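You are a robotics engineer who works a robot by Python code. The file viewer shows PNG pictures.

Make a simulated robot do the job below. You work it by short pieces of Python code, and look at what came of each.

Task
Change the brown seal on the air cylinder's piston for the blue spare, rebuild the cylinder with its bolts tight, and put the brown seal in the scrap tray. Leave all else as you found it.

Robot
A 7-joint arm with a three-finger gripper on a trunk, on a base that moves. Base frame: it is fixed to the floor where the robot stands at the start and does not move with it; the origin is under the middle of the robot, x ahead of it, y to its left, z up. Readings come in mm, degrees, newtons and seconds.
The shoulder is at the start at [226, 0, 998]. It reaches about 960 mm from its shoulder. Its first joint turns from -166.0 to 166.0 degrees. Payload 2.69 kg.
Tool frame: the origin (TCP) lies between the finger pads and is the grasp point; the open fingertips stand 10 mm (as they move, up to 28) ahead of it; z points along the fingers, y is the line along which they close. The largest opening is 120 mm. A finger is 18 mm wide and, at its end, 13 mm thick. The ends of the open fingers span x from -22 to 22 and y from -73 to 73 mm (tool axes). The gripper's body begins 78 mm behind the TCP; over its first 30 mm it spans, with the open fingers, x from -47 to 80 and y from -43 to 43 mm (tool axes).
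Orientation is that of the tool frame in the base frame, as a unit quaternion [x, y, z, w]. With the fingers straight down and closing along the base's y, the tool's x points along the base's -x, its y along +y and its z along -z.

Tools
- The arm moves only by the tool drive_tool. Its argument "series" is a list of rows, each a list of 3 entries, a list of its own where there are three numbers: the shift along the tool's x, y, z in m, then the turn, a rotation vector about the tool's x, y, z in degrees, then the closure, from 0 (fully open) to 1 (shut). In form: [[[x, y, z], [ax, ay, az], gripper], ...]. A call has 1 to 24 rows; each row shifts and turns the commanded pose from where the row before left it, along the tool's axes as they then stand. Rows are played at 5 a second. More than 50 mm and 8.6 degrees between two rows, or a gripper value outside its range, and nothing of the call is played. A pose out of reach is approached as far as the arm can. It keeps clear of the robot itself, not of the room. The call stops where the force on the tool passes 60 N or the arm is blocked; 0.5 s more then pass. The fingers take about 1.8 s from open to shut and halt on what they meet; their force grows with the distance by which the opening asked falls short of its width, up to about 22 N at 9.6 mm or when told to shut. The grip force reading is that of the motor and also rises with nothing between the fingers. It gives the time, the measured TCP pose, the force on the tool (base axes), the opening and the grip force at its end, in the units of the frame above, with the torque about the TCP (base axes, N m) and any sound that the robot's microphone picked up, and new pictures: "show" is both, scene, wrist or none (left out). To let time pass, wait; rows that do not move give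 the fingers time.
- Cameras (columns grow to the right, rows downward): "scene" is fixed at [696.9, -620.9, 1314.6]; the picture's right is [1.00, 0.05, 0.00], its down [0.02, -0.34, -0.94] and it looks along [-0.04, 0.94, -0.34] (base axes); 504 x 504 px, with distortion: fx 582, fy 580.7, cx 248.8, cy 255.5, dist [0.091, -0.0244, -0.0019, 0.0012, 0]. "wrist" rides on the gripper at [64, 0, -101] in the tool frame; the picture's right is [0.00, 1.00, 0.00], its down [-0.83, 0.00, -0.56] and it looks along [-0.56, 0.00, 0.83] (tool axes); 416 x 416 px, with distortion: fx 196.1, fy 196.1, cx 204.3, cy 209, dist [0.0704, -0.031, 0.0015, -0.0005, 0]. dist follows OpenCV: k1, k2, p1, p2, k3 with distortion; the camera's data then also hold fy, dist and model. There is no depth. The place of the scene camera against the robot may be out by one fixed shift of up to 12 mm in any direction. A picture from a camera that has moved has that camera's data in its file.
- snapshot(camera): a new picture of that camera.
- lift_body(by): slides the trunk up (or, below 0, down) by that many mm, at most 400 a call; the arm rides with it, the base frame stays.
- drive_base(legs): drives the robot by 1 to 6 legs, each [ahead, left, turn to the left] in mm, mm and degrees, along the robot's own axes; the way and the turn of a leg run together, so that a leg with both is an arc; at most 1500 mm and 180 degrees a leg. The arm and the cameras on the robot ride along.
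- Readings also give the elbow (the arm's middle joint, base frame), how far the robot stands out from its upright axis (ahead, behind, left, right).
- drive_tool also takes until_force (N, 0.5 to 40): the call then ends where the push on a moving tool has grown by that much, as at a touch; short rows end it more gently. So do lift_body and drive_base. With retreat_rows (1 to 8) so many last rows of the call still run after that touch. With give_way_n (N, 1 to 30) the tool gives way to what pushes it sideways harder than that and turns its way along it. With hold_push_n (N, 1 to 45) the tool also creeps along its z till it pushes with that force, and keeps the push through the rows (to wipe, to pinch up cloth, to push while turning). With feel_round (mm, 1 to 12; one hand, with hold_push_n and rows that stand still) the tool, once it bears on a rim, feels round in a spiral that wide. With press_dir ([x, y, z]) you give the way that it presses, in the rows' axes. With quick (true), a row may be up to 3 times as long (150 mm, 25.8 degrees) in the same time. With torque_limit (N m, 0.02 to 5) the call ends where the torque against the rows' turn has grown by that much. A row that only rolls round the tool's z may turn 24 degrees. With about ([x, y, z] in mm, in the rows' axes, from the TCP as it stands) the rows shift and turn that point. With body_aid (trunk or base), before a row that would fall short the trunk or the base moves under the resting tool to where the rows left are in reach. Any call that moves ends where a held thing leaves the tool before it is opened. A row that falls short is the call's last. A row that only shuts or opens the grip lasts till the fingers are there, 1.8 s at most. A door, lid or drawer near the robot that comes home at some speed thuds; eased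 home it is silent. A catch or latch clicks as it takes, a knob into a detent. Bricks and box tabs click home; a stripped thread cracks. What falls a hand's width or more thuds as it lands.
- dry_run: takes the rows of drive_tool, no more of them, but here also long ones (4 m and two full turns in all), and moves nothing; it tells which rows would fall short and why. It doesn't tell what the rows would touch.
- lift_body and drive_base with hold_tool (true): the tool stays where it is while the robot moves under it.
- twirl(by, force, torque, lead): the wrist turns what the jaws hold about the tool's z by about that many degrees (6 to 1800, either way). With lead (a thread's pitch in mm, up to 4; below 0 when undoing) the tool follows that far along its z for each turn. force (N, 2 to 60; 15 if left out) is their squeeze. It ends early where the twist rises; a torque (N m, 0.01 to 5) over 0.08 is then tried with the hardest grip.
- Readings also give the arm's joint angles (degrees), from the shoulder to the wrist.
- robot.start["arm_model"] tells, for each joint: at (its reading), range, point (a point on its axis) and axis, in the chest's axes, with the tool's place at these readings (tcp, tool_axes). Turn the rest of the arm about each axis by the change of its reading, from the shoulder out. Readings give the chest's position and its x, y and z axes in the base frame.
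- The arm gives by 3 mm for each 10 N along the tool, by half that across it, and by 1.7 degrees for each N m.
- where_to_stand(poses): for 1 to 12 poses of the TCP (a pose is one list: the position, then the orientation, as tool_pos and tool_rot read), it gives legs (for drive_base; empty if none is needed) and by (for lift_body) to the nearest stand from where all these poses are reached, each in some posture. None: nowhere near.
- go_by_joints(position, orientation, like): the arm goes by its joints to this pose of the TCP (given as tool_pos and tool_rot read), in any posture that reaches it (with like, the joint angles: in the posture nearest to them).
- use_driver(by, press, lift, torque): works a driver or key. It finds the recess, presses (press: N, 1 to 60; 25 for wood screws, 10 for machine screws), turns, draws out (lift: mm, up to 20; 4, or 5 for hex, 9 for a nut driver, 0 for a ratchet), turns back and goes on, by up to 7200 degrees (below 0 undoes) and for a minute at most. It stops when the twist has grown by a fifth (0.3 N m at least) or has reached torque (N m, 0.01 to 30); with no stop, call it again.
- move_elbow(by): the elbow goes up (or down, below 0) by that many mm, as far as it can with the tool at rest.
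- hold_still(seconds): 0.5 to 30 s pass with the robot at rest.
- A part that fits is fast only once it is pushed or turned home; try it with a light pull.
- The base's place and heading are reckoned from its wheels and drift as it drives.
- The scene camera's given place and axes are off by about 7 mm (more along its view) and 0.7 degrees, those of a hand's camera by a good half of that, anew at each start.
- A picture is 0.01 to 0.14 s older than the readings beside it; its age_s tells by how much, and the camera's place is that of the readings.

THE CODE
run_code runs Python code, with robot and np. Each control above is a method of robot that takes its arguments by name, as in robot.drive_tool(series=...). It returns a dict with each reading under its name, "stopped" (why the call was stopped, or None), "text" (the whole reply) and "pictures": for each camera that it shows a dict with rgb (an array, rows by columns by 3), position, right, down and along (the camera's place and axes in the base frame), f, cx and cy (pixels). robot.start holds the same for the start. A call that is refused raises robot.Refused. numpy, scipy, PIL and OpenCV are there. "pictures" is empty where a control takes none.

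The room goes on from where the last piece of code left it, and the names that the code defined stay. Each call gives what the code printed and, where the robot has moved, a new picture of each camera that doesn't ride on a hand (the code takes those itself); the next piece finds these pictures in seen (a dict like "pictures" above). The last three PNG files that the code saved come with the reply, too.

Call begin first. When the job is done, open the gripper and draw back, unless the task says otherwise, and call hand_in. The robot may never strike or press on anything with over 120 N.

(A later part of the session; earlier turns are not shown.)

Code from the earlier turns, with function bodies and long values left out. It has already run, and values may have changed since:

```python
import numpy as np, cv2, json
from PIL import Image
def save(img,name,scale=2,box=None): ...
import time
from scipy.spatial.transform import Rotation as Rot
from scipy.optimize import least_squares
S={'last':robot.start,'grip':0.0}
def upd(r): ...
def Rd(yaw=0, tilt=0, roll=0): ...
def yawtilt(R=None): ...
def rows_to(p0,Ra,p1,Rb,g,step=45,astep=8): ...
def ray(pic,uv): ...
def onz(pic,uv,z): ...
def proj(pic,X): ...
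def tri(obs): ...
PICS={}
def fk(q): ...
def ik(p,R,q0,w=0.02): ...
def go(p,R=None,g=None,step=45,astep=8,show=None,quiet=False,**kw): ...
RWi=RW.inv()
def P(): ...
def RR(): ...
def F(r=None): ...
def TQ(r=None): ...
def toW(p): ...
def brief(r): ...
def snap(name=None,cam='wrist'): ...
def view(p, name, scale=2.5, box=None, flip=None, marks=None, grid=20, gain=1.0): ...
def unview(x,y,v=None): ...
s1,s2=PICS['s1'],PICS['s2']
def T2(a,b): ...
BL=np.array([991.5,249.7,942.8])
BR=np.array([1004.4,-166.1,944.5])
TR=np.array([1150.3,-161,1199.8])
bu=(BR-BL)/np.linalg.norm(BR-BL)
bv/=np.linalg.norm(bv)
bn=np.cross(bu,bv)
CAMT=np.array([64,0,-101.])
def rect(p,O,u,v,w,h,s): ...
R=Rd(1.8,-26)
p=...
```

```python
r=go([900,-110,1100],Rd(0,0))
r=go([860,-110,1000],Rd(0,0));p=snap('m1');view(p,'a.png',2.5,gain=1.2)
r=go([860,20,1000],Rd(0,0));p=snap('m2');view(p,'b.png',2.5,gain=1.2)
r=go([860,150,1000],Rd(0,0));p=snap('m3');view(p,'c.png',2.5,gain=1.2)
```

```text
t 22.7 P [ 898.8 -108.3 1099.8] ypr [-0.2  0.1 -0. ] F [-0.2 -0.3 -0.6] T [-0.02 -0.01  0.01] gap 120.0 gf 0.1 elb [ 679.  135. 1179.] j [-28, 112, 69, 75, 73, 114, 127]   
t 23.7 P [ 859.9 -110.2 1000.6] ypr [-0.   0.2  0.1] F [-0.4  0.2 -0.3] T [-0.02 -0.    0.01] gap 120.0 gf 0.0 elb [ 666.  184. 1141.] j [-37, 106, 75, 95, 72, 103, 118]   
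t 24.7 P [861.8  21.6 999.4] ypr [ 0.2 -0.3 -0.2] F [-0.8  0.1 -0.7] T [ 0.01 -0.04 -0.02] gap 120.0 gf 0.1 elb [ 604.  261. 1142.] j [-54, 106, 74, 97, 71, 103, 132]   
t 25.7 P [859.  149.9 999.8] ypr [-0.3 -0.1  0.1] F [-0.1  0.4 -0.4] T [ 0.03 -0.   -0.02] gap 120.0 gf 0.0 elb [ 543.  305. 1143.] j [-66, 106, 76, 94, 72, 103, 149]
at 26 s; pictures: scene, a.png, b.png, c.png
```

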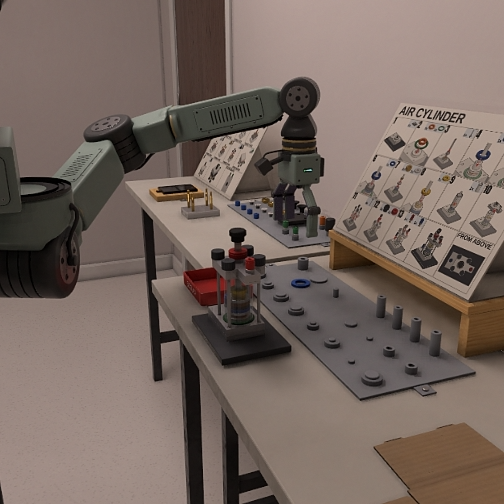

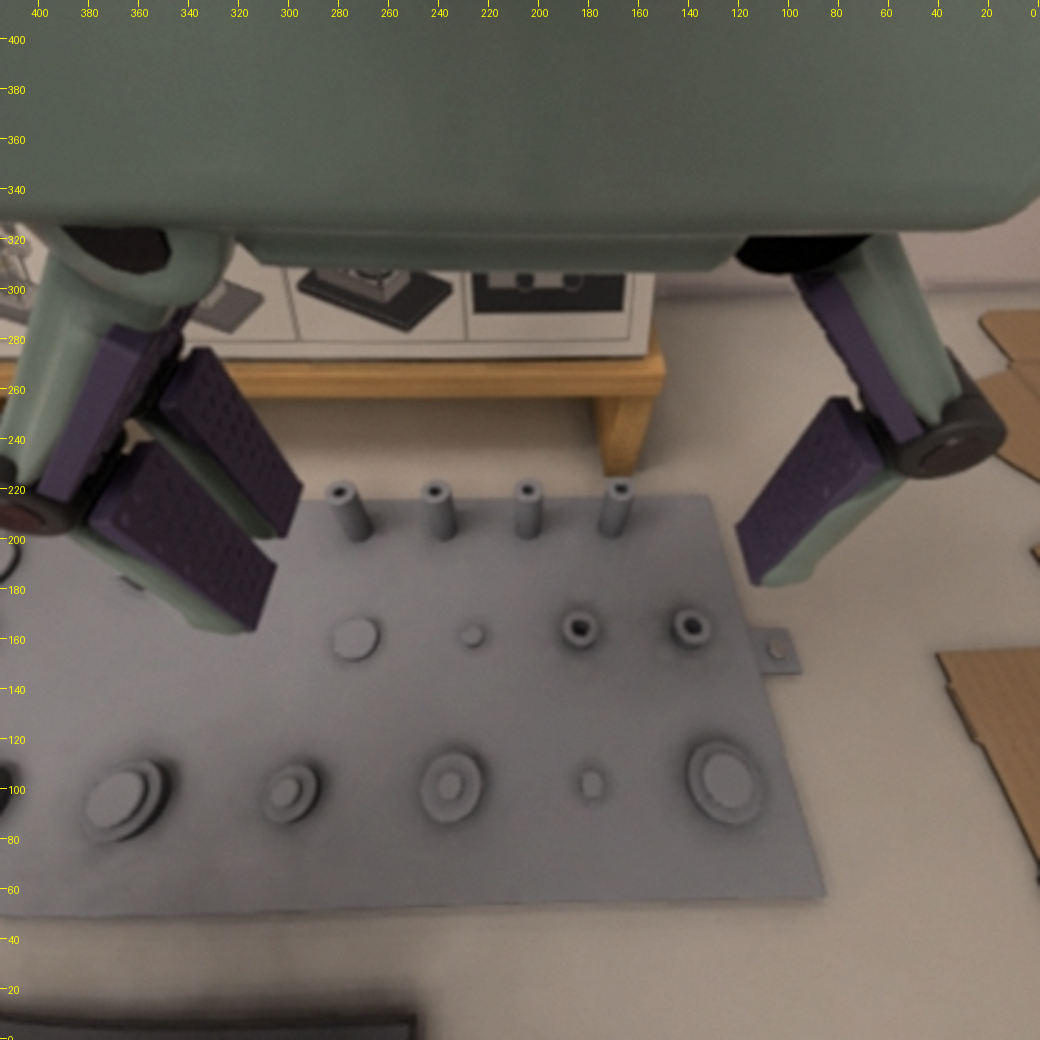

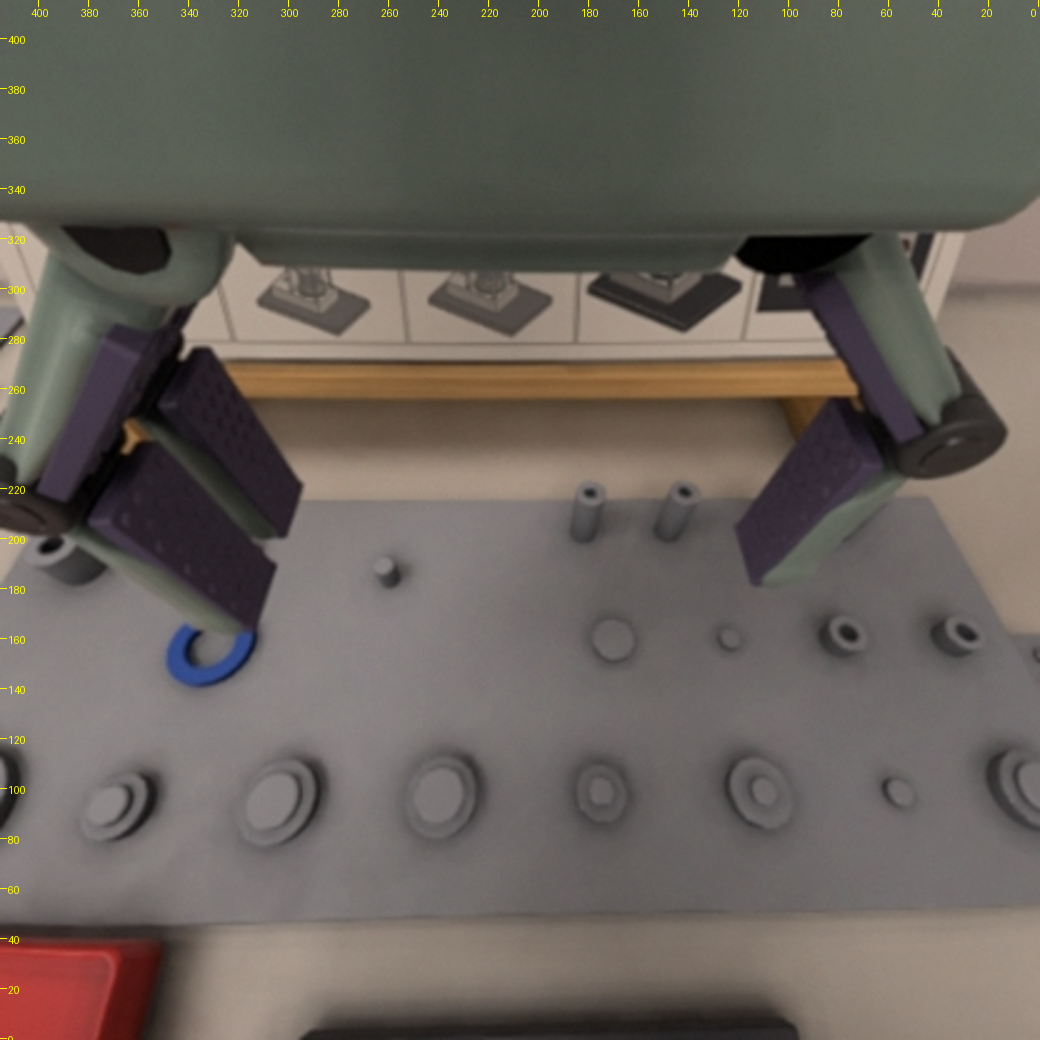

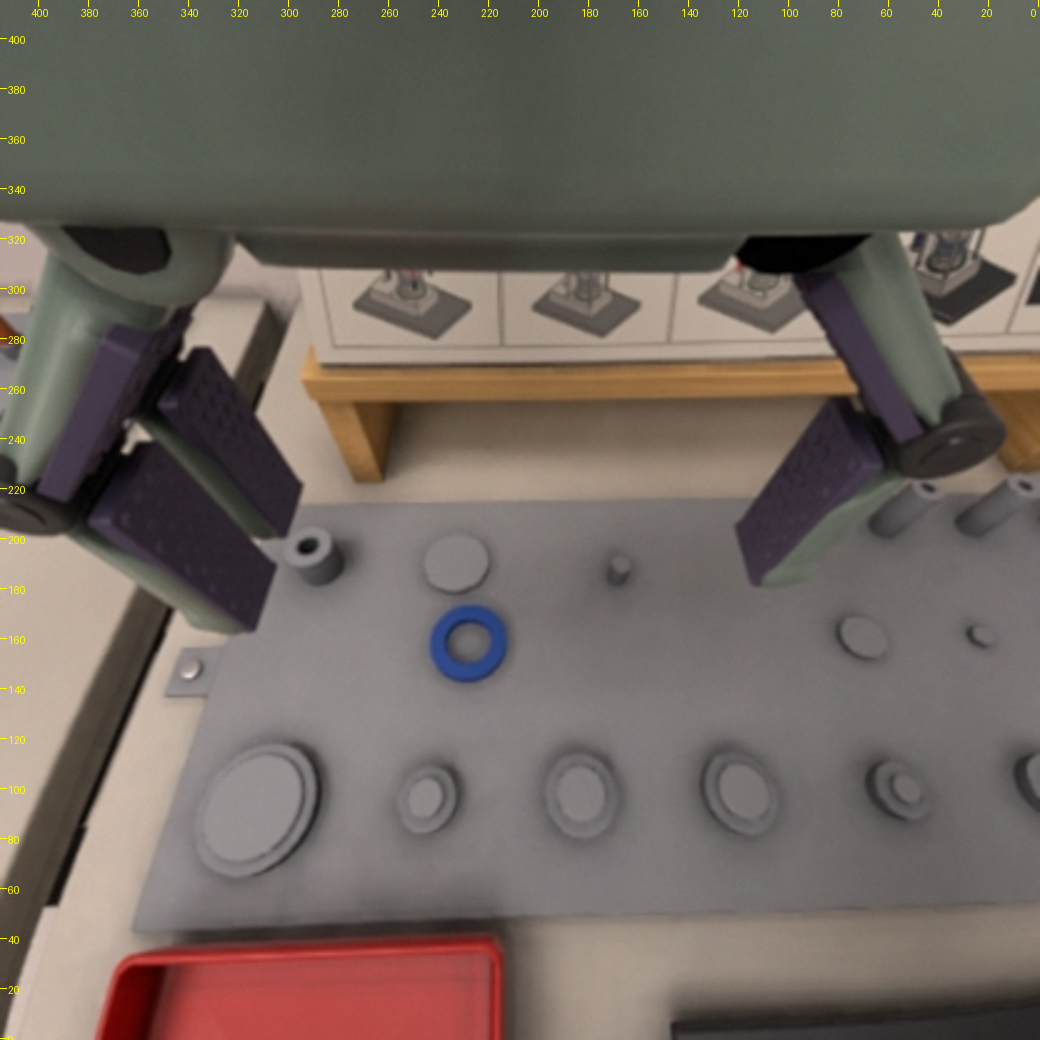

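```python
for k,p in PICS.items():
    Ri=p['tR'].inv()
    M=np.array([Ri.apply(p[a]) for a in('right','down','along')]).T
    print(k,Ri.apply(p['position']-p['tp']),Rot.from_matrix(M).as_euler('xyz',degrees=True))
print(S['last']['tool_rot'],S['last']['text'])
```

```text
w0 [  63.43    0.12 -101.6 ] [-33.73   0.06  89.71]
s1 [ 63.58  -0.9  -98.61] [-33.75   0.15  89.63]
s2 [  63.77   -0.06 -100.88] [-33.81  -0.09  89.65]
b00 [  63.07    0.81 -101.5 ] [-33.77  -0.03  89.81]
b01 [  64.85   -1.13 -100.76] [-33.89  -0.02  89.7 ]
b02 [  62.55   -0.33 -100.58] [-33.85  -0.08  89.76]
b03 [ 64.58  -1.2  -99.36] [-33.74   0.02  89.73]
b04 [ 63.64  -0.31 -98.35] [-33.55  -0.07  89.66]
b14 [  63.69   -0.31 -101.77] [-33.8   -0.01  89.74]
b13 [  63.68   -1.02 -100.89] [-33.67  -0.01  89.81]
b12 [ 64.99  -0.1  -99.46] [-33.76  -0.04  89.76]
b11 [ 62.98  -0.51 -99.33] [-33.81  -0.19  89.93]
b10 [  61.92   -1.47 -100.46] [-33.82   0.14  89.81]
b20 [  62.84   -0.27 -100.19] [-33.9   -0.16  89.79]
b21 [ 64.13   0.44 -99.01] [-33.66   0.02  89.73]
b22 [  62.89   -0.67 -101.  ] [-33.65   0.14  89.62]
b23 [  62.43   -2.45 -101.96] [-33.79  -0.06  89.77]
b24 [ 63.94  -0.49 -99.36] [-33.72   0.02  89.62]
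m1 [  63.79   -0.48 -100.58] [-33.9   -0.11  89.82]
m2 [ 64.8   -0.4  -99.49] [-33.77  -0.16  89.76]
m3 [  64.9    -2.13 -100.2 ] [-33.86  -0.13  89.75]
[-0.197, 0.98, 0.001, -0.001] time_s: 25.7
tool_pos: [732.1, 473.6, 999.8]
tool_rot: [-0.197, 0.98, 0.001, -0.001]
ft_force: [-0.2, 0.3, -0.4]
ft_torque: [0.03, 0.01, -0.02]
finger_gap: 120.0
grip_force: 0.0
joint angles: [-65.8, 106.4, 75.5, 93.6, 72.3, 102.8, 148.8]
elbow: [380.7, 492.7, 1143.1]
joints allow a turn about the tool's z of: [20.0, -140.0]
trunk travel left (down, up): [-611.0, 2.0]
robot x, y, heading: [137.6, 61.1, 23.3]
stands out: [762.0, 306.0, 369.0, 306.0]
chest position: [252.8, 108.1, 1033.3]
chest axes: [[0.9182, 0.3962, -0.0002], [-0.3962, 0.9182, 0.0002], [0.0002, -0.0001, 1.0]]
at 26 s; pictures: none, as the robot has not moved
```

```python
for i in range(3):
    r=upd(robot.hold_still(seconds=0.5));p=snap();print(P(),p['position'],p['along']*100)
for d in ([0,0,-0.005],[0,0,0.005],[0.001,0,0],[0.001,0,0],[-0.002,0,0],[0,0.001,0],[0,0.001,0],[0,-0.002,0],[0,0,0],[0,0,0]):
    r=upd(robot.drive_tool(series=[[d,[0,0,0],0]]));p=snap();print(d,P(),p['position'],p['along']*100, r['time_s'])
```

```text
[859.18 149.91 999.7 ] [ 796.05  148.35 1099.6 ] [ 55.56   0.25 -83.15]
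[859.1  149.73 999.7 ] [ 796.1   148.22 1099.6 ] [ 55.56   0.25 -83.15]
[859.19 149.69 999.7 ] [ 796.1   148.22 1099.6 ] [ 55.56   0.25 -83.15]
[0, 0, -0.005] [ 859.86  148.97 1004.4 ] [ 796.96  146.66 1105.5 ] [ 55.6    0.39 -83.13] 27.7
[0, 0, 0.005] [859.6 148.1 999.1] [ 796.17  147.11 1100.5 ] [ 55.57   0.49 -83.14] 28.3
[0.001, 0, 0] [858.35 147.98 998.9 ] [ 794.39  146.99 1100.7 ] [ 55.51   0.26 -83.18] 29.0
[0.001, 0, 0] [857.3  149.08 999.8 ] [ 793.98  147.06 1100.2 ] [ 55.66   0.37 -83.09] 29.5
[-0.002, 0, 0] [ 858.3   149.63 1000.5 ] [ 796.19  148.18 1100.3 ] [ 55.6    0.31 -83.12] 30.0
[0, 0.001, 0] [ 858.3   149.63 1000.5 ] [ 796.1   148.22 1100.3 ] [ 55.63   0.33 -83.1 ] 30.3
[0, 0.001, 0] [858.49 150.09 999.5 ] [ 794.73  149.35 1101.6 ] [ 55.5    0.12 -83.18] 30.7
[0, -0.002, 0] [859.4 148.4 999.2] [ 795.13  147.98 1098.8 ] [ 55.65   0.41 -83.08] 31.2
[0, 0, 0] [859.44 148.49 999.2 ] [ 795.04  148.02 1098.9 ] [ 55.66   0.43 -83.08] 31.5
[0, 0, 0] [859.44 148.49 999.2 ] [ 795.04  148.02 1098.9 ] [ 55.66   0.43 -83.07] 31.8
at 32 s; pictures: scene
```

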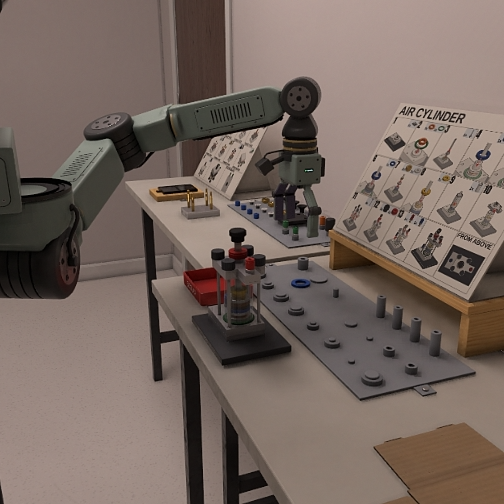

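```python
r=go([870,-90,1000],Rd(0,0))
r=go([875,-90,950],Rd(0,0))
ims=[]
for i,y in enumerate((-40,0,45,90,135,180,225,270)):
    r=go([875,-90,950],Rd(y,0),astep=8)
    if r['stopped']: break
    r=upd(robot.hold_still(seconds=0.5))
    p=snap(f'c{i}');ims.append(np.array(view(p,None,1.0,grid=0,gain=1.2)))
Image.fromarray(np.vstack([np.hstack(ims[:4]),np.hstack(ims[4:])])).save('a.png')
```

```text
t 33.5 P [ 870.2  -90.2 1002.6] ypr [-0.2  0.2 -0.2] F [-0.  -0.1  0.1] T [-0.02 -0.03 -0.02] gap 120.0 gf 0.0 elb [ 649.  189. 1173.] j [-40, 112, 80, 94, 67, 98, 123]   
t 34.3 P [874.  -89.5 949.7] ypr [ 0.4 -0.1  0. ] F [ 0.   0.3 -0.2] T [-0.01  0.    0.02] gap 120.0 gf 0.0 elb [ 657.  194. 1147.] j [-40, 108, 84, 97, 71, 94, 122]   
t 35.8 P [874.8 -89.5 950.7] ypr [-40.5   0.2  -0.4] F [0.2 0.6 0.9] T [0.01 0.01 0.02] gap 120.0 gf 0.0 elb [ 662.  195. 1126.] j [-39, 104, 80, 96, 74, 98, 161]   
t 37.8 P [876.  -89.7 948.8] ypr [0.5 0.2 0.4] F [-0.5  0.2 -0.3] T [ 0.06 -0.03  0.01] gap 120.0 gf 0.0 elb [ 655.  198. 1149.] j [-40, 108, 84, 97, 71, 94, 121]   
t 39.9 P [875.  -90.2 951.8] ypr [44.8  0.  -0.1] F [-0.4 -0.4 -0.5] T [-0.01  0.    0.02] gap 120.0 gf 0.0 elb [ 657.  196. 1158.] j [-40, 110, 85, 97, 70, 93, 78]   
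t 42.0 P [875.2 -90.1 949.4] ypr [90.3 -0.6  0. ] F [1.  0.2 0.2] T [0.01 0.01 0.01] gap 120.0 gf 0.1 elb [ 651.  193. 1164.] j [-40, 111, 86, 96, 68, 91, 33]   
t 44.0 P [874.7 -89.8 949.5] ypr [135.    0.2  -0.1] F [-0.2 -0.4  0.4] T [-0.02 -0.01  0.02] gap 120.0 gf 0.0 elb [ 656.  198. 1158.] j [-40, 109, 85, 97, 70, 92, -13]   
t 46.1 P [874.8 -90.1 949.9] ypr [180.   -0.2  -0.2] F [-0.2  0.4  0.1] T [-0.03 -0.04 -0.01] gap 120.0 gf 0.1 elb [ 654.  194. 1164.] j [-40, 111, 86, 97, 69, 91, -57]   
t 48.1 P [875.4 -90.4 950.6] ypr [-134.9    0.     0. ] F [-0.2 -0.1 -0.7] T [ 0.   -0.02  0.05] gap 120.0 gf 0.0 elb [ 655.  194. 1156.] j [-40, 109, 85, 97, 70, 93, -103]   
t 50.1 P [873.8 -89.1 948.8] ypr [-89.8   0.1   0.2] F [-0.1  0.8  1. ] T [0.   0.03 0.04] gap 120.0 gf 0.0 elb [ 652.  195. 1164.] j [-40, 111, 86, 97, 69, 91, -147]
at 51 s; pictures: scene, a.png
```

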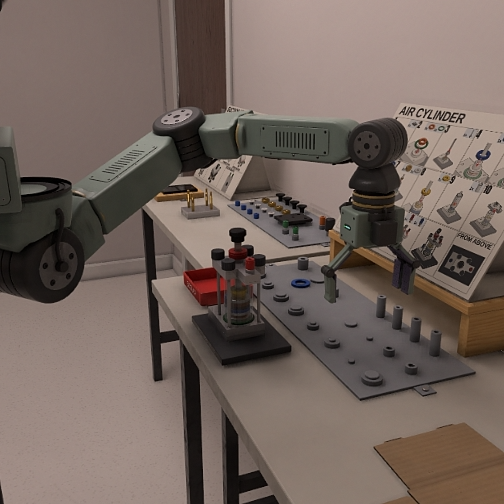

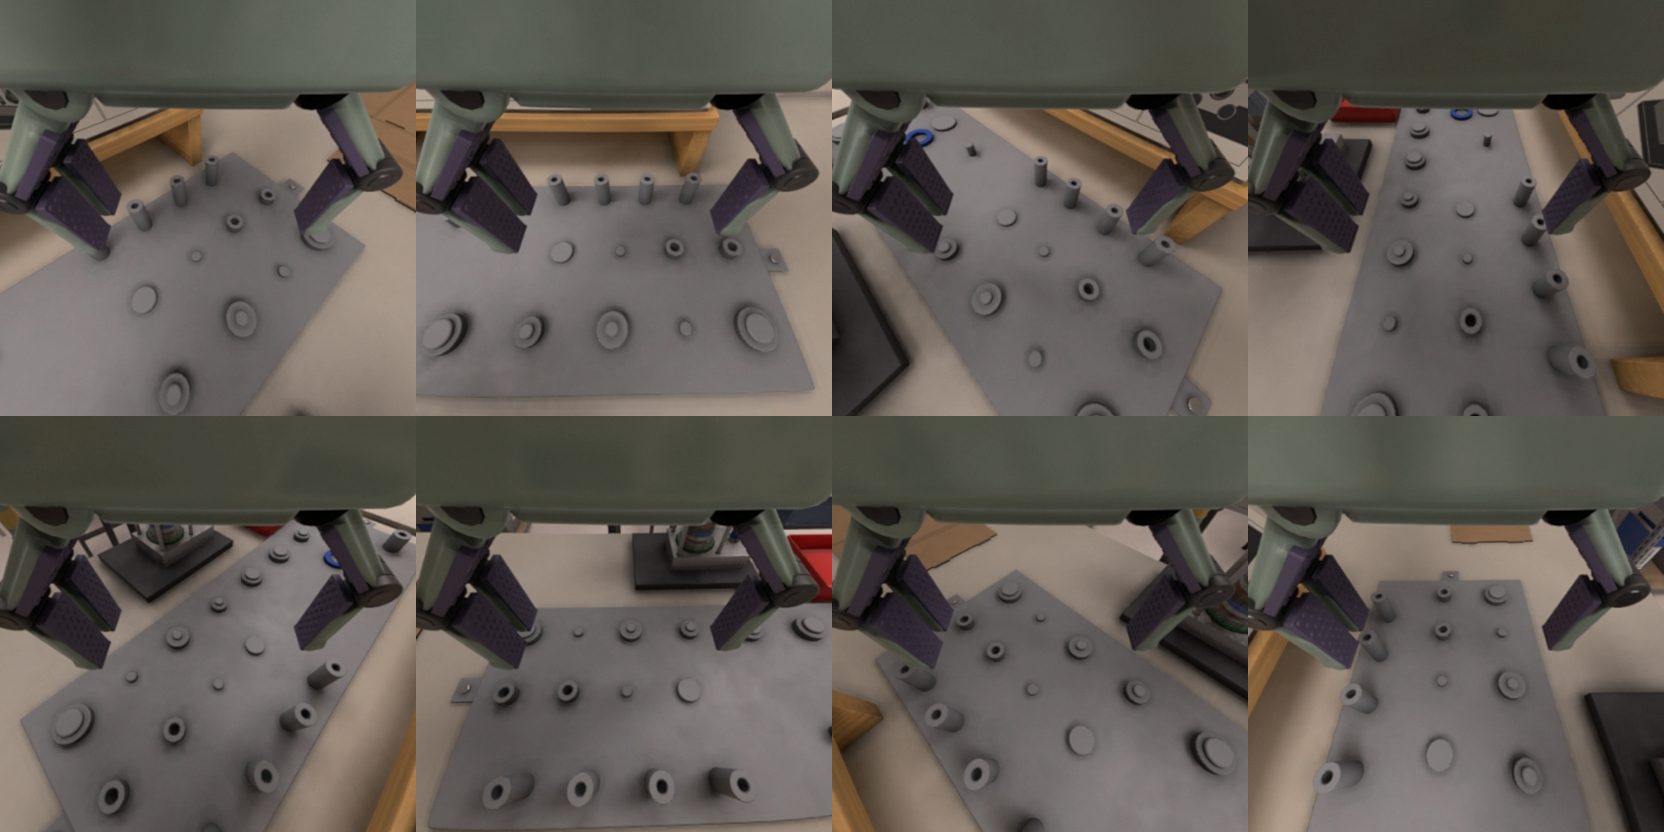

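```python
V=((0,0,416,416),2.5,True,1040,1040)
m1,m2,m3=PICS['m1'],PICS['m2'],PICS['m3']
def TT(*a): return tri([(PICS[k],unview(x,y,V)) for k,x,y in a])
init={
'A':[('m3',254,809),('m2',-1,-1)],
'B':[('m3',424,797),('m2',107,805)],
'C':[('m3',581,794),('m2',271,800)],
'D':[('m3',744,791),('m2',438,795)],
'E':[('m3',906,789),('m2',601,792),('m1',285,792)],
'F':[('m2',764,790),('m1',450,786)],
'G':[('m2',901,792),('m1',593,784)],
'I':[('m3',308,546),('m2',51,546)],
'K':[('m3',620,564),('m2',384,566)],
'L':[('m3',863,636),('m2',613,638),('m1',355,637)],
'M':[('m3',983,634),('m2',731,637),('m1',472,635)],
'N':[('m2',847,633),('m1',580,627)],
'O':[('m2',966,633),('m1',692,625)],
'P1':[('m3',929,489),('m2',590,492),('m1',339,492)],
'P2':[('m3',1024,486),('m2',685,492),('m1',434,491)],
'blue':[('m3',468,642),('m2',209,647)],
}
FE={}
for k,a in init.items():
    if k=='A':continue
    X,e=TT(*a);FE[k]=X;print(k,X,e)
FE['P3']=onz(m1,unview(528,489,V),896.5);FE['P4']=onz(m1,unview(622,488,V),896.5)
FE['A']=onz(m3,unview(254,809,V),FE['B'][2]);FE['H']=onz(m1,unview(728,779,V),FE['B'][2]);FE['J']=onz(m3,unview(456,562,V),FE['L'][2])
print(FE)
def top(p,c,half,s=8,z=None):
    # top view: up=+n, left=+l
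    z=c[2] if z is None else z
    hh=np.array([half,half]) if np.isscalar(half) else np.array(half)
    a=(np.arange(int(2*hh[1]*s))+.5)/s-hh[1];b=(np.arange(int(2*hh[0]*s))+.5)/s-hh[0]
    A,B=np.meshgrid(a,b)
    X=np.stack([c[0]-B.ravel(),c[1]-A.ravel(),np.full(A.size,z)],1)
    uv=proj(p,X).reshape(A.shape+(2,)).astype(np.float32)
    return cv2.remap(p['rgb'],uv[...,0],uv[...,1],cv2.INTER_CUBIC)
ims=[]
for k in ['c1','c3','c5','c7']:
    ims.append(np.hstack([top(PICS[k],FE[f],20,4) for f in ['E','F','G','L','M','N','O','P2','P3']]))
Image.fromarray(np.clip(np.vstack(ims)*1.5,0,255).astype(np.uint8)).save('a.png')
```

```text
B [812.46 191.47 860.59] [[0.0, -0.3], [-0.1, 0.3]]
C [813.64 125.68 861.34] [[0.0, 0.1], [-0.0, -0.1]]
D [815.28  57.54 861.22] [[-0.0, -0.1], [-0.0, 0.1]]
E [817.26  -9.6  861.69] [[-0.5, 0.3], [0.9, 0.6], [-0.3, -0.8]]
F [819.07 -77.87 862.83] [[0.1, 0.4], [0.0, -0.4]]
G [ 820.62 -139.23  854.17] [[0.2, 0.7], [-0.0, -0.6]]
I [926.   263.7  873.81] [[-0.0, -0.4], [-0.0, 0.4]]
K [920.67  97.92 863.89] [[0.0, -0.2], [-0.0, 0.2]]
L [885.79 -22.17 854.77] [[-0.4, 0.5], [0.7, 0.6], [-0.3, -1.0]]
M [887.32 -82.01 854.21] [[-0.7, 0.4], [0.9, 0.4], [-0.3, -0.7]]
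N [ 888.63 -137.07  861.48] [[0.1, 1.0], [0.0, -0.9]]
O [ 889.65 -193.54  862.19] [[0.1, 1.2], [-0.0, -1.1]]
P1 [927.27 -18.49 923.61] [[8.0, 0.8], [-11.0, 0.2], [7.1, -1.0]]
P2 [930.11 -61.28 920.95] [[8.6, 0.4], [-10.8, 0.5], [5.5, -1.0]]
blue [880.06 178.47 855.15] [[0.0, -0.4], [-0.1, 0.5]]
{'B': array([812.46, 191.47, 860.59]), 'C': array([813.64, 125.68, 861.34]), 'D': array([815.28,  57.54, 861.22]), 'E': array([817.26,  -9.6 , 861.69]), 'F': array([819.07, -77.87, 862.83]), 'G': array([ 820.62, -139.23,  854.17]), 'I': array([926.  , 263.7 , 873.81]), 'K': array([920.67,  97.92, 863.89]), 'L': array([885.79, -22.17, 854.77]), 'M': array([887.32, -82.01, 854.21]), 'N': array([ 888.63, -137.07,  861.48]), 'O': array([ 889.65, -193.54,  862.19]), 'P1': array([927.27, -18.49, 923.61]), 'P2': array([930.11, -61.28, 920.95]), 'blue': array([880.06, 178.47, 855.15]), 'P3': array([ 951.57, -110.46,  896.5 ]), 'P4': array([ 952.31, -159.58,  896.5 ]), 'A': array([809.4 , 260.56, 860.59]), 'H': array([ 823.22, -196.15,  860.59]), 'J': array([927.11, 188.55, 854.77])}
at 51 s; pictures: a.png
```

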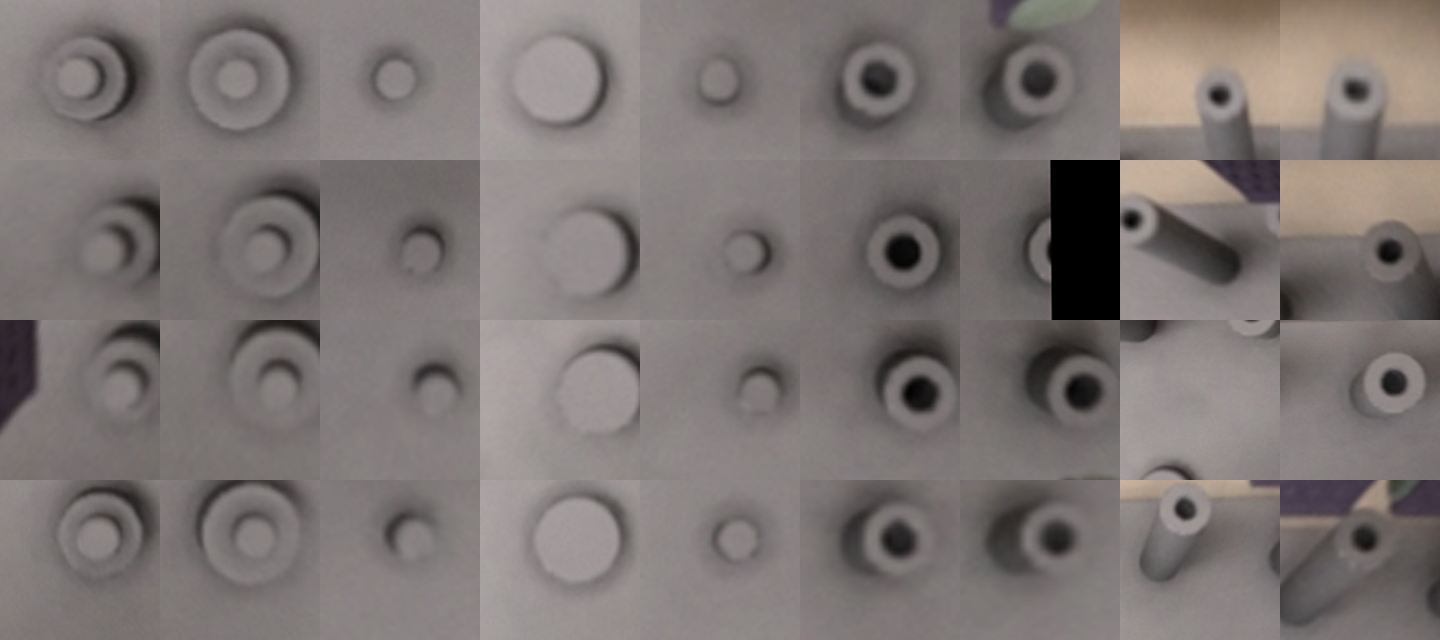

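```python
from scipy.ndimage import map_coordinates, gaussian_filter
FE['P1']=TT(('m2',590,492),('m1',339,492))[0];FE['P2']=TT(('m2',685,492),('m1',434,491),('m3',929,489))[0]
# radius, polarity (+1: brighter inside)
FR={'A':(22,1),'B':(7.5,1),'C':(10,1),'D':(10,1),'E':(5,1),'F':(5,1),'G':(4.8,1),'H':(10,1),'I':(4.6,-1),'J':(17,1),'K':(5,1),'L':(11.3,1),'M':(4.8,1),'N':(4.6,-1),'O':(4.6,-1),'P1':(3.3,-1),'P2':(3.3,-1),'P3':(3.3,-1),'P4':(3.3,-1)}
def fingermask():
    m=np.zeros((416,416),np.uint8)
    for poly in ([(0,0),(1040,0),(1040,235),(905,240),(1015,400),(1015,470),(915,495),(815,595),(745,595),(728,525),(835,390),(780,280),(235,280),(200,330),(312,480),(290,560),(262,642),(190,642),(70,540),(0,545)],):
        cv2.fillPoly(m,[np.array([unview(x,y,V) for x,y in poly]).round().astype(np.int32)],1)
    return cv2.dilate(m,np.ones((5,5),np.uint8))>0
FM=fingermask()
def gray(p):
    if 'g' not in p: p['g']=np.log(p['rgb'].astype(float).mean(2)+8)
    return p['g']
TH=np.linspace(0,2*np.pi,48,endpoint=False);CS=np.stack([np.cos(TH),np.sin(TH),0*TH],1)
def circ(c,r,n=48):
    t=np.linspace(0,2*np.pi,n,endpoint=False);return np.array(c)+r*np.stack([np.cos(t),np.sin(t),0*t],1)
def samp(img,p,X):
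    uv=proj(p,X.reshape(-1,3));return map_coordinates(img,[uv[:,1],uv[:,0]],order=1,mode='nearest').reshape(X.shape[:-1])
def cscore(p,C,r,pol,img=None,d=0.6,sat=0.06):
    img=gray(p) if img is None else img
    C=np.atleast_2d(C)[:,None,:]
    g=pol*(samp(img,p,C+CS*(r-d))-samp(img,p,C+CS*(r+d)))
    return (np.sign(g)*np.sqrt(np.abs(g)+1e-3)).mean(1) if sat else g.mean(1)
def cfit(p,c,r,pol,rng=3,img=None,fitr=False):
    c=np.array(c,float)
    for rg,st in((rng,0.5),(0.6,0.15),(0.15,0.05)):
        a=np.arange(-rg,rg+1e-6,st);A,B=np.meshgrid(a,a);C=c+np.stack([A.ravel(),B.ravel(),0*A.ravel()],1)
        best=None
        for rr in ([r-2*st,r-st,r,r+st,r+2*st] if fitr else [r]):
            s=cscore(p,C,rr,pol,img);i=s.argmax()
            if best is None or s[i]>best[0]: best=(s[i],C[i],rr)
        sc_,c,r=best
    return c,r,sc_
def visible(p,c,r,mask=None):
    mask=FM if mask is None else mask
    if (np.array(c)-p['position'])@p['along']<30: return False
    uv=proj(p,circ(c,r+2,16))
    if uv.min()<3 or uv.max()>412: return False
    return not mask[uv[:,1].round().astype(int),uv[:,0].round().astype(int)].any()
def Mof(p): return Rot.from_matrix(np.array([p[a] for a in('right','down','along')]).T)
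# given camera-in-tool transform (mean)
ts=[];rs=[]
for k,p in PICS.items():
    Ri=p['tR'].inv();ts.append(Ri.apply(p['position']-p['tp']));rs.append((Ri*Mof(p)).as_quat())
GT=np.mean(ts,0);GR=Rot.from_quat(rs).mean();print(GT,GR.as_euler('xyz',degrees=True),np.std(ts,0))
def toolpose(p):
    # mean of the two noisy readings
    if 'raw' not in p: p['raw']=(p['position'].copy(),Mof(p))
    cp,cR=p['raw']
    R2=cR*GR.inv();R=Rot.from_quat([R2.as_quat(),p['tR'].as_quat()]).mean()
    return 0.5*(p['tp']+cp-R.apply(GT)),R
HE={'t':GT+np.array([0,-5,0.]),'R':GR}
def setcam(p,tp,tR,he=None):
    he=he or HE
    p['position']=tp+tR.apply(he['t']);M=(tR*he['R']).as_matrix();p['right'],p['down'],p['along']=M.T
    p['ep']=tp;p['eR']=tR
    return p
for k,p in PICS.items(): setcam(p,*toolpose(p))
N0=cfit(PICS['c1'],FE['N']+[0,-5,0],4.6,-1,8)[0];print(N0,cfit(PICS['c5'],FE['N']+[0,-5,0],4.6,-1,8),cfit(PICS['c3'],FE['N']+[0,-5,0],4.6,-1,8),cfit(PICS['c7'],FE['N']+[0,-5,0],4.6,-1,8))
```

```text
[  63.91   -0.47 -100.33] [-33.77  -0.01  89.74] [1.09 0.92 0.9 ]
[ 888.93 -142.07  861.48] (array([ 889.18, -141.52,  861.48]), 4.6, np.float64(0.7996344099468159)) (array([ 890.28, -141.72,  861.48]), 4.6, np.float64(0.8866393238951717)) (array([ 887.98, -141.37,  861.48]), 4.6, np.float64(0.623820204323163))
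at 51 s; pictures: none, as the robot has not moved
```

```python
for k in FE: FE[k]=FE[k]+[0,-5,0]
def collect(keys,rng,fitr=False):
    O=[];rad={}
    for k in keys:
        p=PICS[k]
        for f,(r,pol) in FR.items():
            if not visible(p,FE[f],r): continue
            dv=FE[f]-p['position'];dist=np.linalg.norm(dv)
            if -dv[2]/dist<0.55 or dist>330: continue
            c,rr,s=cfit(p,FE[f],r,pol,rng,fitr=fitr)
            if s>0.15: O.append((k,f,proj(p,c),s));rad.setdefault(f,[]).append(rr)
    return O,rad
def BA(keys,O,fixhe=False):
    fs=sorted({o[1] for o in O});nk=len(keys)
    base={k:toolpose(PICS[k]) for k in keys}
    def unpack(x):
        he={'t':HE['t']+x[:3],'R':HE['R']*Rot.from_rotvec(np.radians(x[3:6]))}
        cams={}
        for i,k in enumerate(keys):
            d=x[6+6*i:12+6*i];q={a:PICS[k][a] for a in('f','fy','cx','cy','dist')}
            cams[k]=setcam(q,base[k][0]+d[:3],Rot.from_rotvec(np.radians(d[3:]))*base[k][1],he)
        X={f:FE[f]+x[6+6*nk+3*j:9+6*nk+3*j] for j,f in enumerate(fs)}
        return he,cams,X
    byk={k:[o for o in O if o[0]==k] for k in keys}
    def res(x):
        he,cams,X=unpack(x);out=[]
        for k in keys:
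            if byk[k]: out.append(((np.atleast_2d(proj(cams[k],[X[o[1]] for o in byk[k]]))-np.array([o[2] for o in byk[k]]))/0.2).ravel())
        d=x[6:6+6*nk].reshape(-1,6);out.append((d/np.array([.55]*3+[.07]*3)).ravel())
        out.append((he['t']-GT)/4);out.append(np.degrees((GR.inv()*he['R']).as_rotvec())/0.5)
        if fixhe: out.append(x[:6]*1e3)
        out.append(x[6+6*nk:]/20)
        return np.concatenate(out)
    r=least_squares(res,np.zeros(6+6*nk+3*len(fs)),loss='soft_l1',f_scale=1.5)
    he,cams,X=unpack(r.x)
    cov=np.linalg.inv(r.jac.T@r.jac)
    e=r.fun[:2*len(O)]*0.2
    print('n',len(O),'rms',np.sqrt((e**2).mean()),'med',np.median(abs(e)),'he',he['t'],he['R'].as_euler('xyz',degrees=True),'sd',np.sqrt(np.diag(cov))[:6],'pose sd',r.x[6:6+6*nk].reshape(-1,6).std(0))
    HE.update(he);FE.update(X)
    for k in keys: setcam(PICS[k],cams[k]['ep'],cams[k]['eR'])
keys=['m1','m2','m3']+[f'c{i}' for i in range(8)]
t0=time.time()
O,rad=collect(keys,3);BA(keys,O)
O,rad=collect(keys,1.5,True)
for f in rad: FR[f]=(float(np.median(rad[f])),FR[f][1])
O,rad=collect(keys,1.5);BA(keys,O)
for f in sorted(FE): print(f,FE[f],FR.get(f),len(rad.get(f,[])))
print(time.time()-t0)
```

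```text
n 123 rms 0.12059399195916465 med 0.0626898488092067 he [  64.53   -3.29 -100.57] [-33.99  -0.46  89.69] sd [0.32 0.3  3.12 0.05 0.09 0.12] pose sd [0.2  0.36 0.41 0.03 0.02 0.04]
n 124 rms 0.12482975940589608 med 0.05847304836900946 he [  64.19   -3.14 -100.51] [-33.91  -0.5   89.69] sd [0.32 0.3  3.11 0.05 0.09 0.12] pose sd [0.19 0.35 0.46 0.02 0.02 0.03]
A [810.97 255.35 860.62] (23.25, 1) 1
B [812.86 186.86 860.7 ] (6.775, 1) 2
C [814.32 121.6  861.35] (9.75, 1) 3
D [816.12  53.58 861.28] (9.75, 1) 7
E [817.89 -14.29 861.41] (4.824999999999999, 1) 10
F [819.58 -82.23 861.45] (4.725, 1) 10
G [ 821.17 -143.28  853.9 ] (4.625, 1) 10
H [ 822.58 -200.2   861.27] (10.0, 1) 5
I [926.   258.7  873.81] (4.6, -1) 0
J [927.45 184.5  855.1 ] (17.75, 1) 1
K [919.64  94.06 867.11] (4.65, 1) 4
L [886.2  -26.67 854.06] (10.3, 1) 11
M [887.67 -86.59 853.89] (4.6, 1) 10
N [ 889.18 -141.6   862.03] (3.9999999999999996, -1) 10
O [ 890.71 -198.79  861.79] (4.05, -1) 8
P1 [952.75 -14.74 890.13] (2.4, -1) 8
P2 [954.06 -64.85 890.36] (2.75, -1) 9
P3 [ 955.46 -114.76  890.27] (2.925, -1) 8
P4 [ 956.65 -164.68  890.37] (2.75, -1) 7
blue [880.06 173.47 855.15] None 0
7.64005184173584
at 51 s; pictures: none, as the robot has not moved
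```

```python
def snap(name=None,cam='wrist'):
    p=toW(robot.snapshot(camera=cam)['pictures'][cam])
    p['tp']=P();p['tR']=RR()
    if cam=='wrist': setcam(p,*toolpose(p))
    elif 'SC' in S: p.update(S['SC'])
    if name: PICS[name]=p
    return p
def still(t=0.5): return upd(robot.hold_still(seconds=t))
r=go([860,-90,1110],Rd(270),quiet=True)
r=go([740,0,1110],Rd(180))
ims=[]
for i,(y,pos) in enumerate([(180,[715,0,1100]),(90,[700,-20,1100]),(0,[690,0,1100])]):
    r=go(pos,Rd(y))
    if r['stopped']: break
    still();p=snap(f'k{i}');view(p,f'{"abc"[i]}.png',4,(80,20,330,270),gain=1.3)
```

```text
t 54.7 P [ 739.8    1.1 1110.6] ypr [179.7  -0.   -0.1] F [ 0.2  0.7 -0.3] T [0.01 0.02 0.01] gap 120.0 gf 0.0 elb [ 560.  272. 1187.] j [-60, 112, 55, 108, 56, 113, -61]   
t 55.5 P [ 713.8   -0.4 1098.9] ypr [-179.8   -0.1    0. ] F [-0.1  0.3 -0.3] T [-0.02 -0.01  0.02] gap 120.0 gf 0.0 elb [ 546.  284. 1184.] j [-63, 111, 54, 113, 54, 112, -64]   
t 58.9 P [ 700.6  -20.7 1101.1] ypr [89.8  0.1  0.1] F [ 0.1 -0.7 -0.3] T [ 0.03 -0.02 -0.01] gap 120.0 gf 0.1 elb [ 561.  276. 1183.] j [-60, 111, 52, 115, 52, 112, 21]   
t 62.2 P [ 689.2    1.3 1099.4] ypr [-0.2 -0.2 -0.2] F [ 0.1 -1.6 -0.1] T [-0.01 -0.04  0.01] gap 120.0 gf 0.0 elb [ 534.  292. 1185.] j [-66, 111, 51, 117, 51, 111, 114]
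at 63 s; pictures: scene, a.png, b.png, c.png
```

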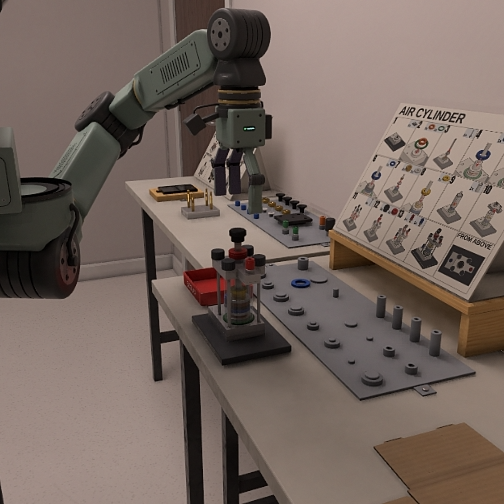

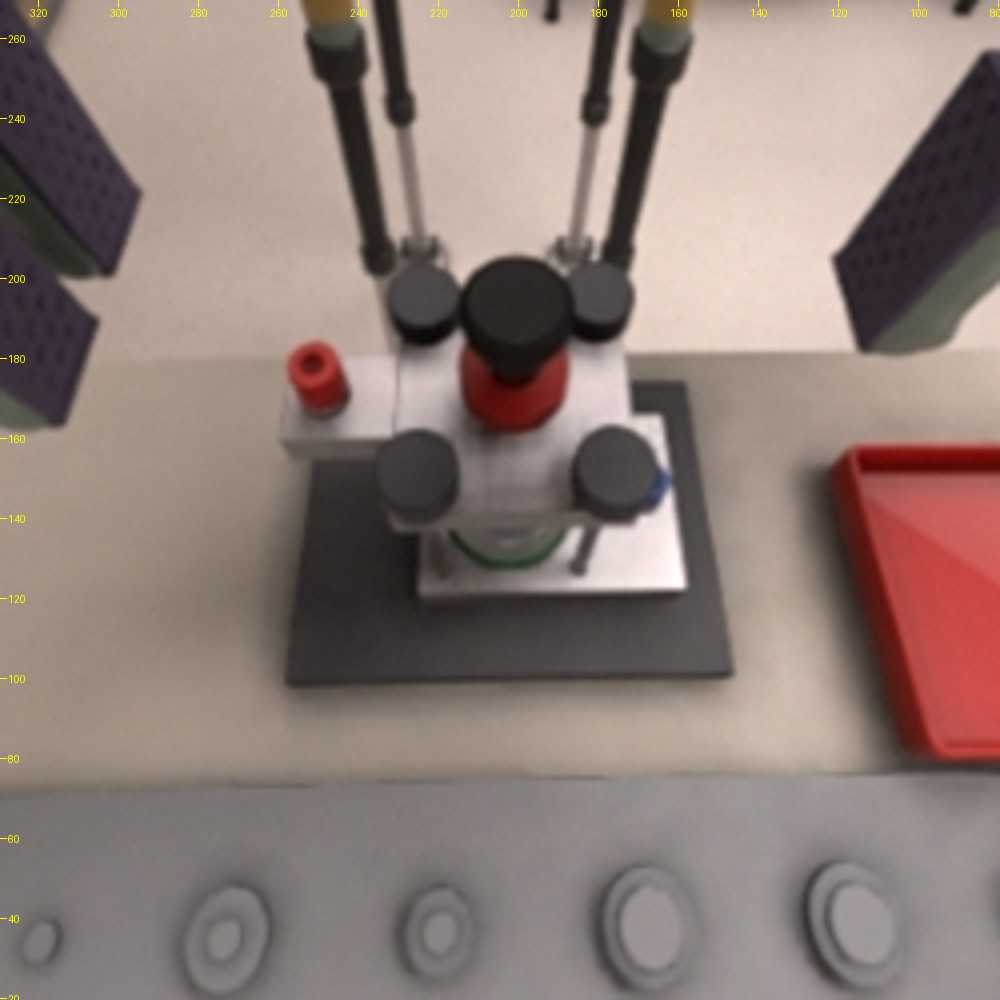

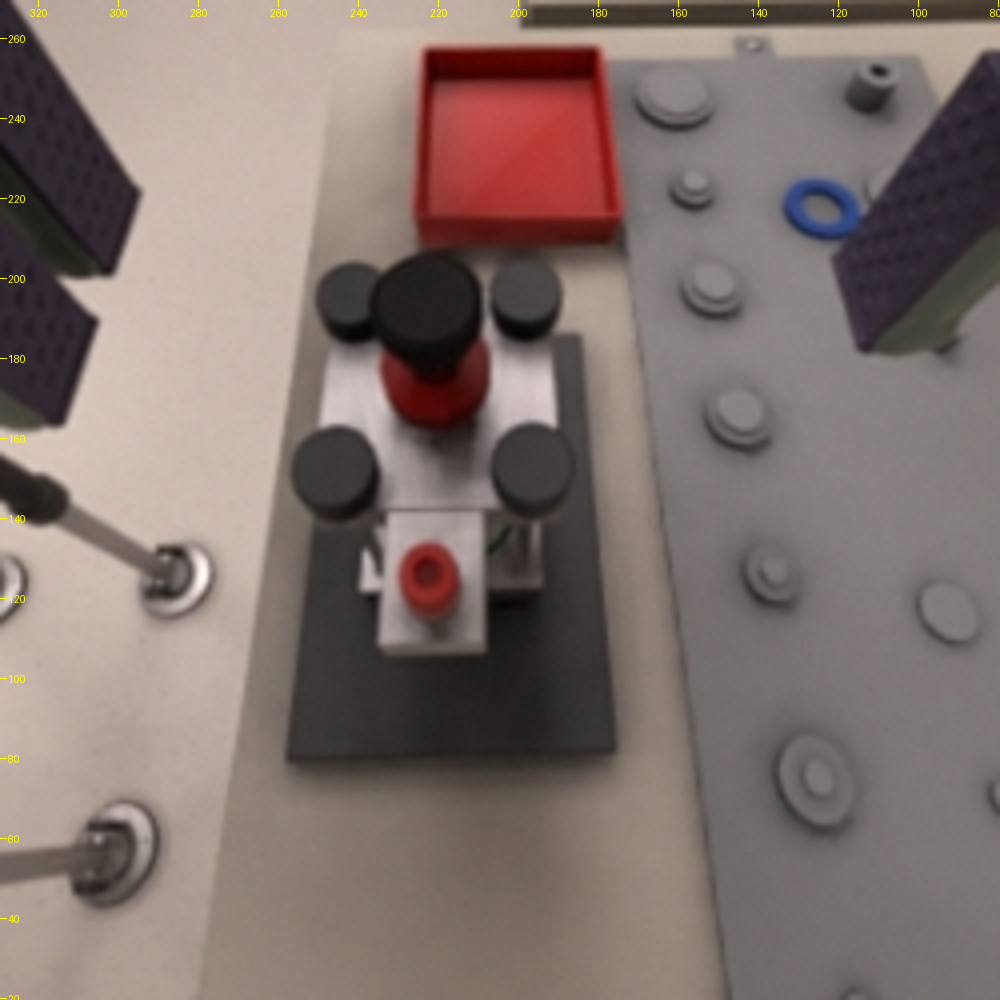

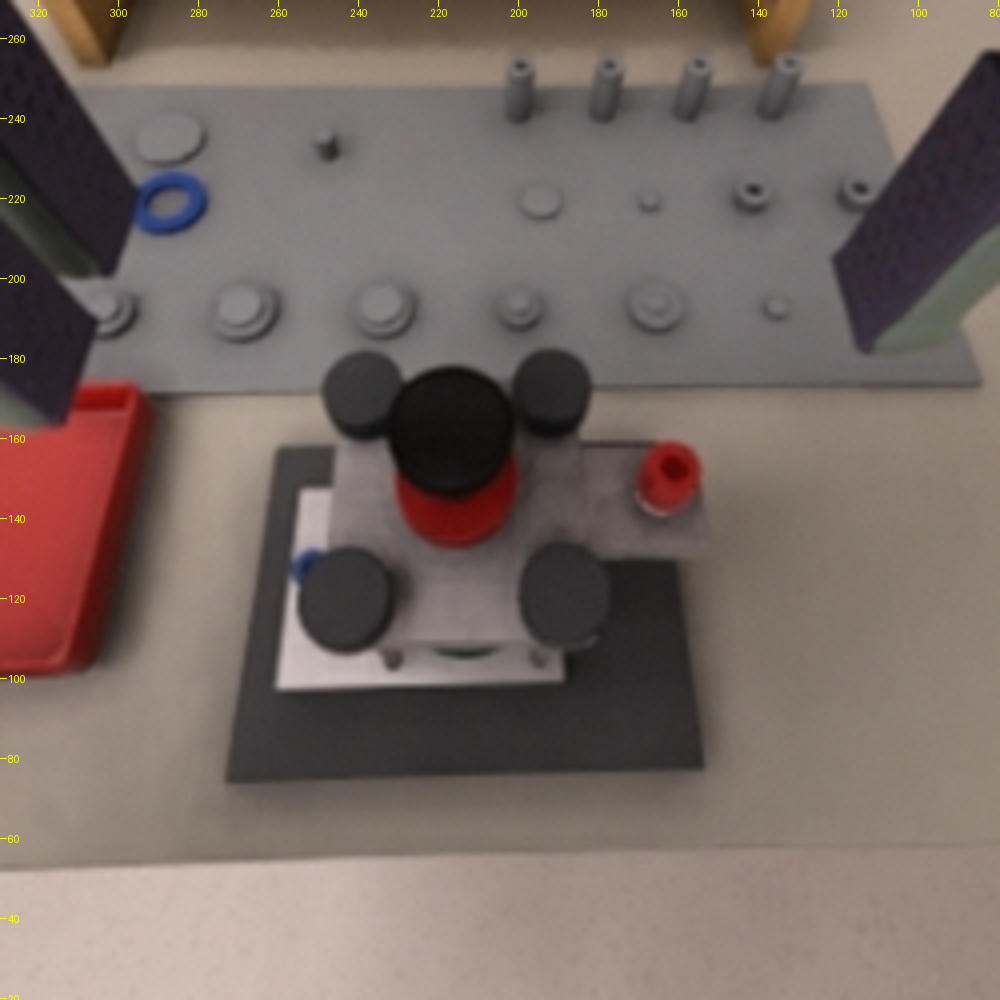

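```python
V4=((80,20,330,270),4,True,1000,1000)
def TK(*a,V=V4): return tri([(PICS[k],unview(x,y,V)) for k,x,y in a])
CY={}
for n,a in {'knob':[('k0',517,303),('k1',426,299),('k2',451,426)],
 'bNR':[('k0',423,296),('k1',335,468),('k2',565,593)],
 'bNL':[('k0',598,293),('k1',351,295),('k2',345,598)],
 'bFR':[('k0',417,472),('k1',533,464),('k2',553,387)],
 'bFL':[('k0',614,468),('k1',527,291),('k2',362,390)],
 'fit':[('k0',313,362),('k1',427,571),('k2',675,467)],
 'plateFR':[('k0',286,684),('k1',615,750)],
 'baseNR':[('k1',359,591),('k2',565,681)],
 'baseFR':[('k0',418,596),('k1',541,587)],
 'tabFR':[('k0',281,440),('k1',486,649),('k2',699,441)],
}.items():
    CY[n],e=TK(*a);print(n,CY[n],e)
```

```text
knob [ 688.03    6.6  1040.03] [[-0.3, 0.5], [-0.4, -0.5], [0.1, 0.0]]
bNR [663.13 -19.97 998.97] [[-0.2, 0.1], [-0.1, -0.1], [-0.2, 0.0]]
bNL [661.55  31.5  999.37] [[-0.1, 0.2], [-0.3, -0.0], [-0.2, -0.2]]
bFR [714.75 -18.51 998.68] [[0.1, 0.3], [-0.4, -0.2], [0.3, -0.1]]
bFL [713.41  32.92 999.54] [[-0.7, 0.3], [-0.0, -0.4], [-0.3, 0.2]]
fit [ 689.53  -46.76 1009.71] [[0.1, 0.2], [-0.4, -0.1], [0.2, -0.2]]
plateFR [749.41 -75.45 859.14] [[-0.2, 0.2], [-0.2, -0.2]]
baseNR [655.01 -28.48 886.05] [[-0.1, 0.1], [-0.1, -0.1]]
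baseFR [722.98 -26.27 881.  ] [[-0.3, 0.4], [-0.4, -0.3]]
tabFR [703.22 -58.83 988.23] [[1.3, -0.1], [-0.5, 0.9], [0.5, -0.7]]
at 63 s; pictures: none, as the robot has not moved
```

```python
AXC=np.array([688.2,6.5,0])
def chest():
    r=S['last'];return RWi.apply(r['chest position']),RWi.apply(np.array(r['chest axes'])).T
def ikW(p,R,q0=None):
    c,M=chest();q0=np.array(S['last']['joint angles']) if q0 is None else q0
    q,e=ik(M.T@(np.array(p)-c),M.T@R.as_matrix(),q0)
    pts=fk(q)[2]@M.T+c
    return q,e,pts
print(chest())
for y in (0,-20,-70,-90,70,90,110,160,180):
    for t in (-25,-40):
        d=np.array([np.cos(np.radians(y)),np.sin(np.radians(y)),0])
        q,e,pts=ikW(AXC-d*85+[0,0,935],Rd(y,t));print(y,t,round(e,1),q.round(),pts[3].round())
```

```text
(array([ 275.16,    1.51, 1033.9 ]), array([[ 1.  , -0.01,  0.  ],
       [ 0.01,  1.  ,  0.  ],
       [ 0.  ,  0.  ,  1.  ]]))
0 -25 89.8 [-72.  94.  52. 145.  70. 104. 105.] [ 508.  335. 1080.]
0 -40 136.4 [-69.  90.  46. 145.  77. 108. 106.] [ 523.  331. 1061.]
-20 -25 73.3 [-84.  78.  49. 145.  71. 105. 140.] [438. 355. 983.]
-20 -40 107.5 [-90.  66.  44. 145.  75. 103. 154.] [396. 341. 908.]
-70 -25 90.7 [-74.  67.  45. 145.  67. 113. 170.] [489. 324. 916.]
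-70 -40 106.4 [-72.  55.  34. 145.  65. 113. 170.] [487. 295. 853.]
-90 -25 164.6 [-64.  70.  43. 144.  63. 113. 170.] [545. 306. 935.]
-90 -40 174.5 [-63.  58.  32. 141.  58. 113. 170.] [538. 281. 870.]
70 -25 0.0 [-43. 122.  78. 138.  67.  98.  16.] [ 617.  185. 1231.]
70 -40 0.0 [-30. 122.  86. 137.  69. 109.   7.] [ 655.  125. 1227.]
90 -25 0.0 [-40. 122.  85. 128.  63. 100.   4.] [ 630.  170. 1227.]
90 -40 0.0 [-28. 122.  93. 124.  64. 110.  -1.] [ 662.  115. 1223.]
110 -25 0.0 [-39. 122.  90. 119.  59. 100.  -6.] [ 635.  167. 1225.]
110 -40 0.0 [-27. 122.  99. 113.  57. 110.  -8.] [ 664.  115. 1220.]
160 -25 0.0 [-45. 122.  99. 103.  47.  97. -30.] [ 615.  198. 1220.]
160 -40 0.0 [-35. 122. 111.  93.  40. 107. -26.] [ 649.  155. 1214.]
180 -25 0.0 [ 51.  98. -80. 101. -59. 113.  58.] [ 627. -252. 1089.]
180 -40 0.0 [ 46. 107. -95.  91. -44. 113.  49.] [ 642. -219. 1138.]
at 63 s; pictures: none, as the robot has not moved
```

```python
r=go([690,-130,1100],Rd(90))
r=go([688,-130,1000],Rd(90,-30))
r=go([688,-95,925],Rd(90,-33),until_force=8)
still();p=snap('v1');view(p,'a.png',5,(110,100,300,310),gain=1.4)
```

```text
t 65.5 P [ 687.6 -130.5 1098.3] ypr [90.  -0.3  0.2] F [ 0.1 -0.8  0.3] T [0.01 0.01 0.  ] gap 120.0 gf 0.1 elb [ 603.  200. 1224.] j [-46, 119, 57, 113, 49, 104, 9]   
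t 66.8 P [ 689.1 -129.2 1001.5] ypr [90.   0.2 29.9] F [-0.7 -0.2  0. ] T [-0.05 -0.02  0.04] gap 120.0 gf 0.2 elb [ 655.  114. 1234.] j [-28, 123, 81, 117, 57, 112, 1]   
t 70.6 P [688.9 -96.  924.8] ypr [89.8  0.2 32.8] F [ 0.1  0.2 -0.5] T [-0.02 -0.   -0.02] gap 120.0 gf 0.0 elb [ 667.  130. 1205.] j [-29, 118, 90, 125, 65, 107, -2]
at 71 s; pictures: scene, a.png
```

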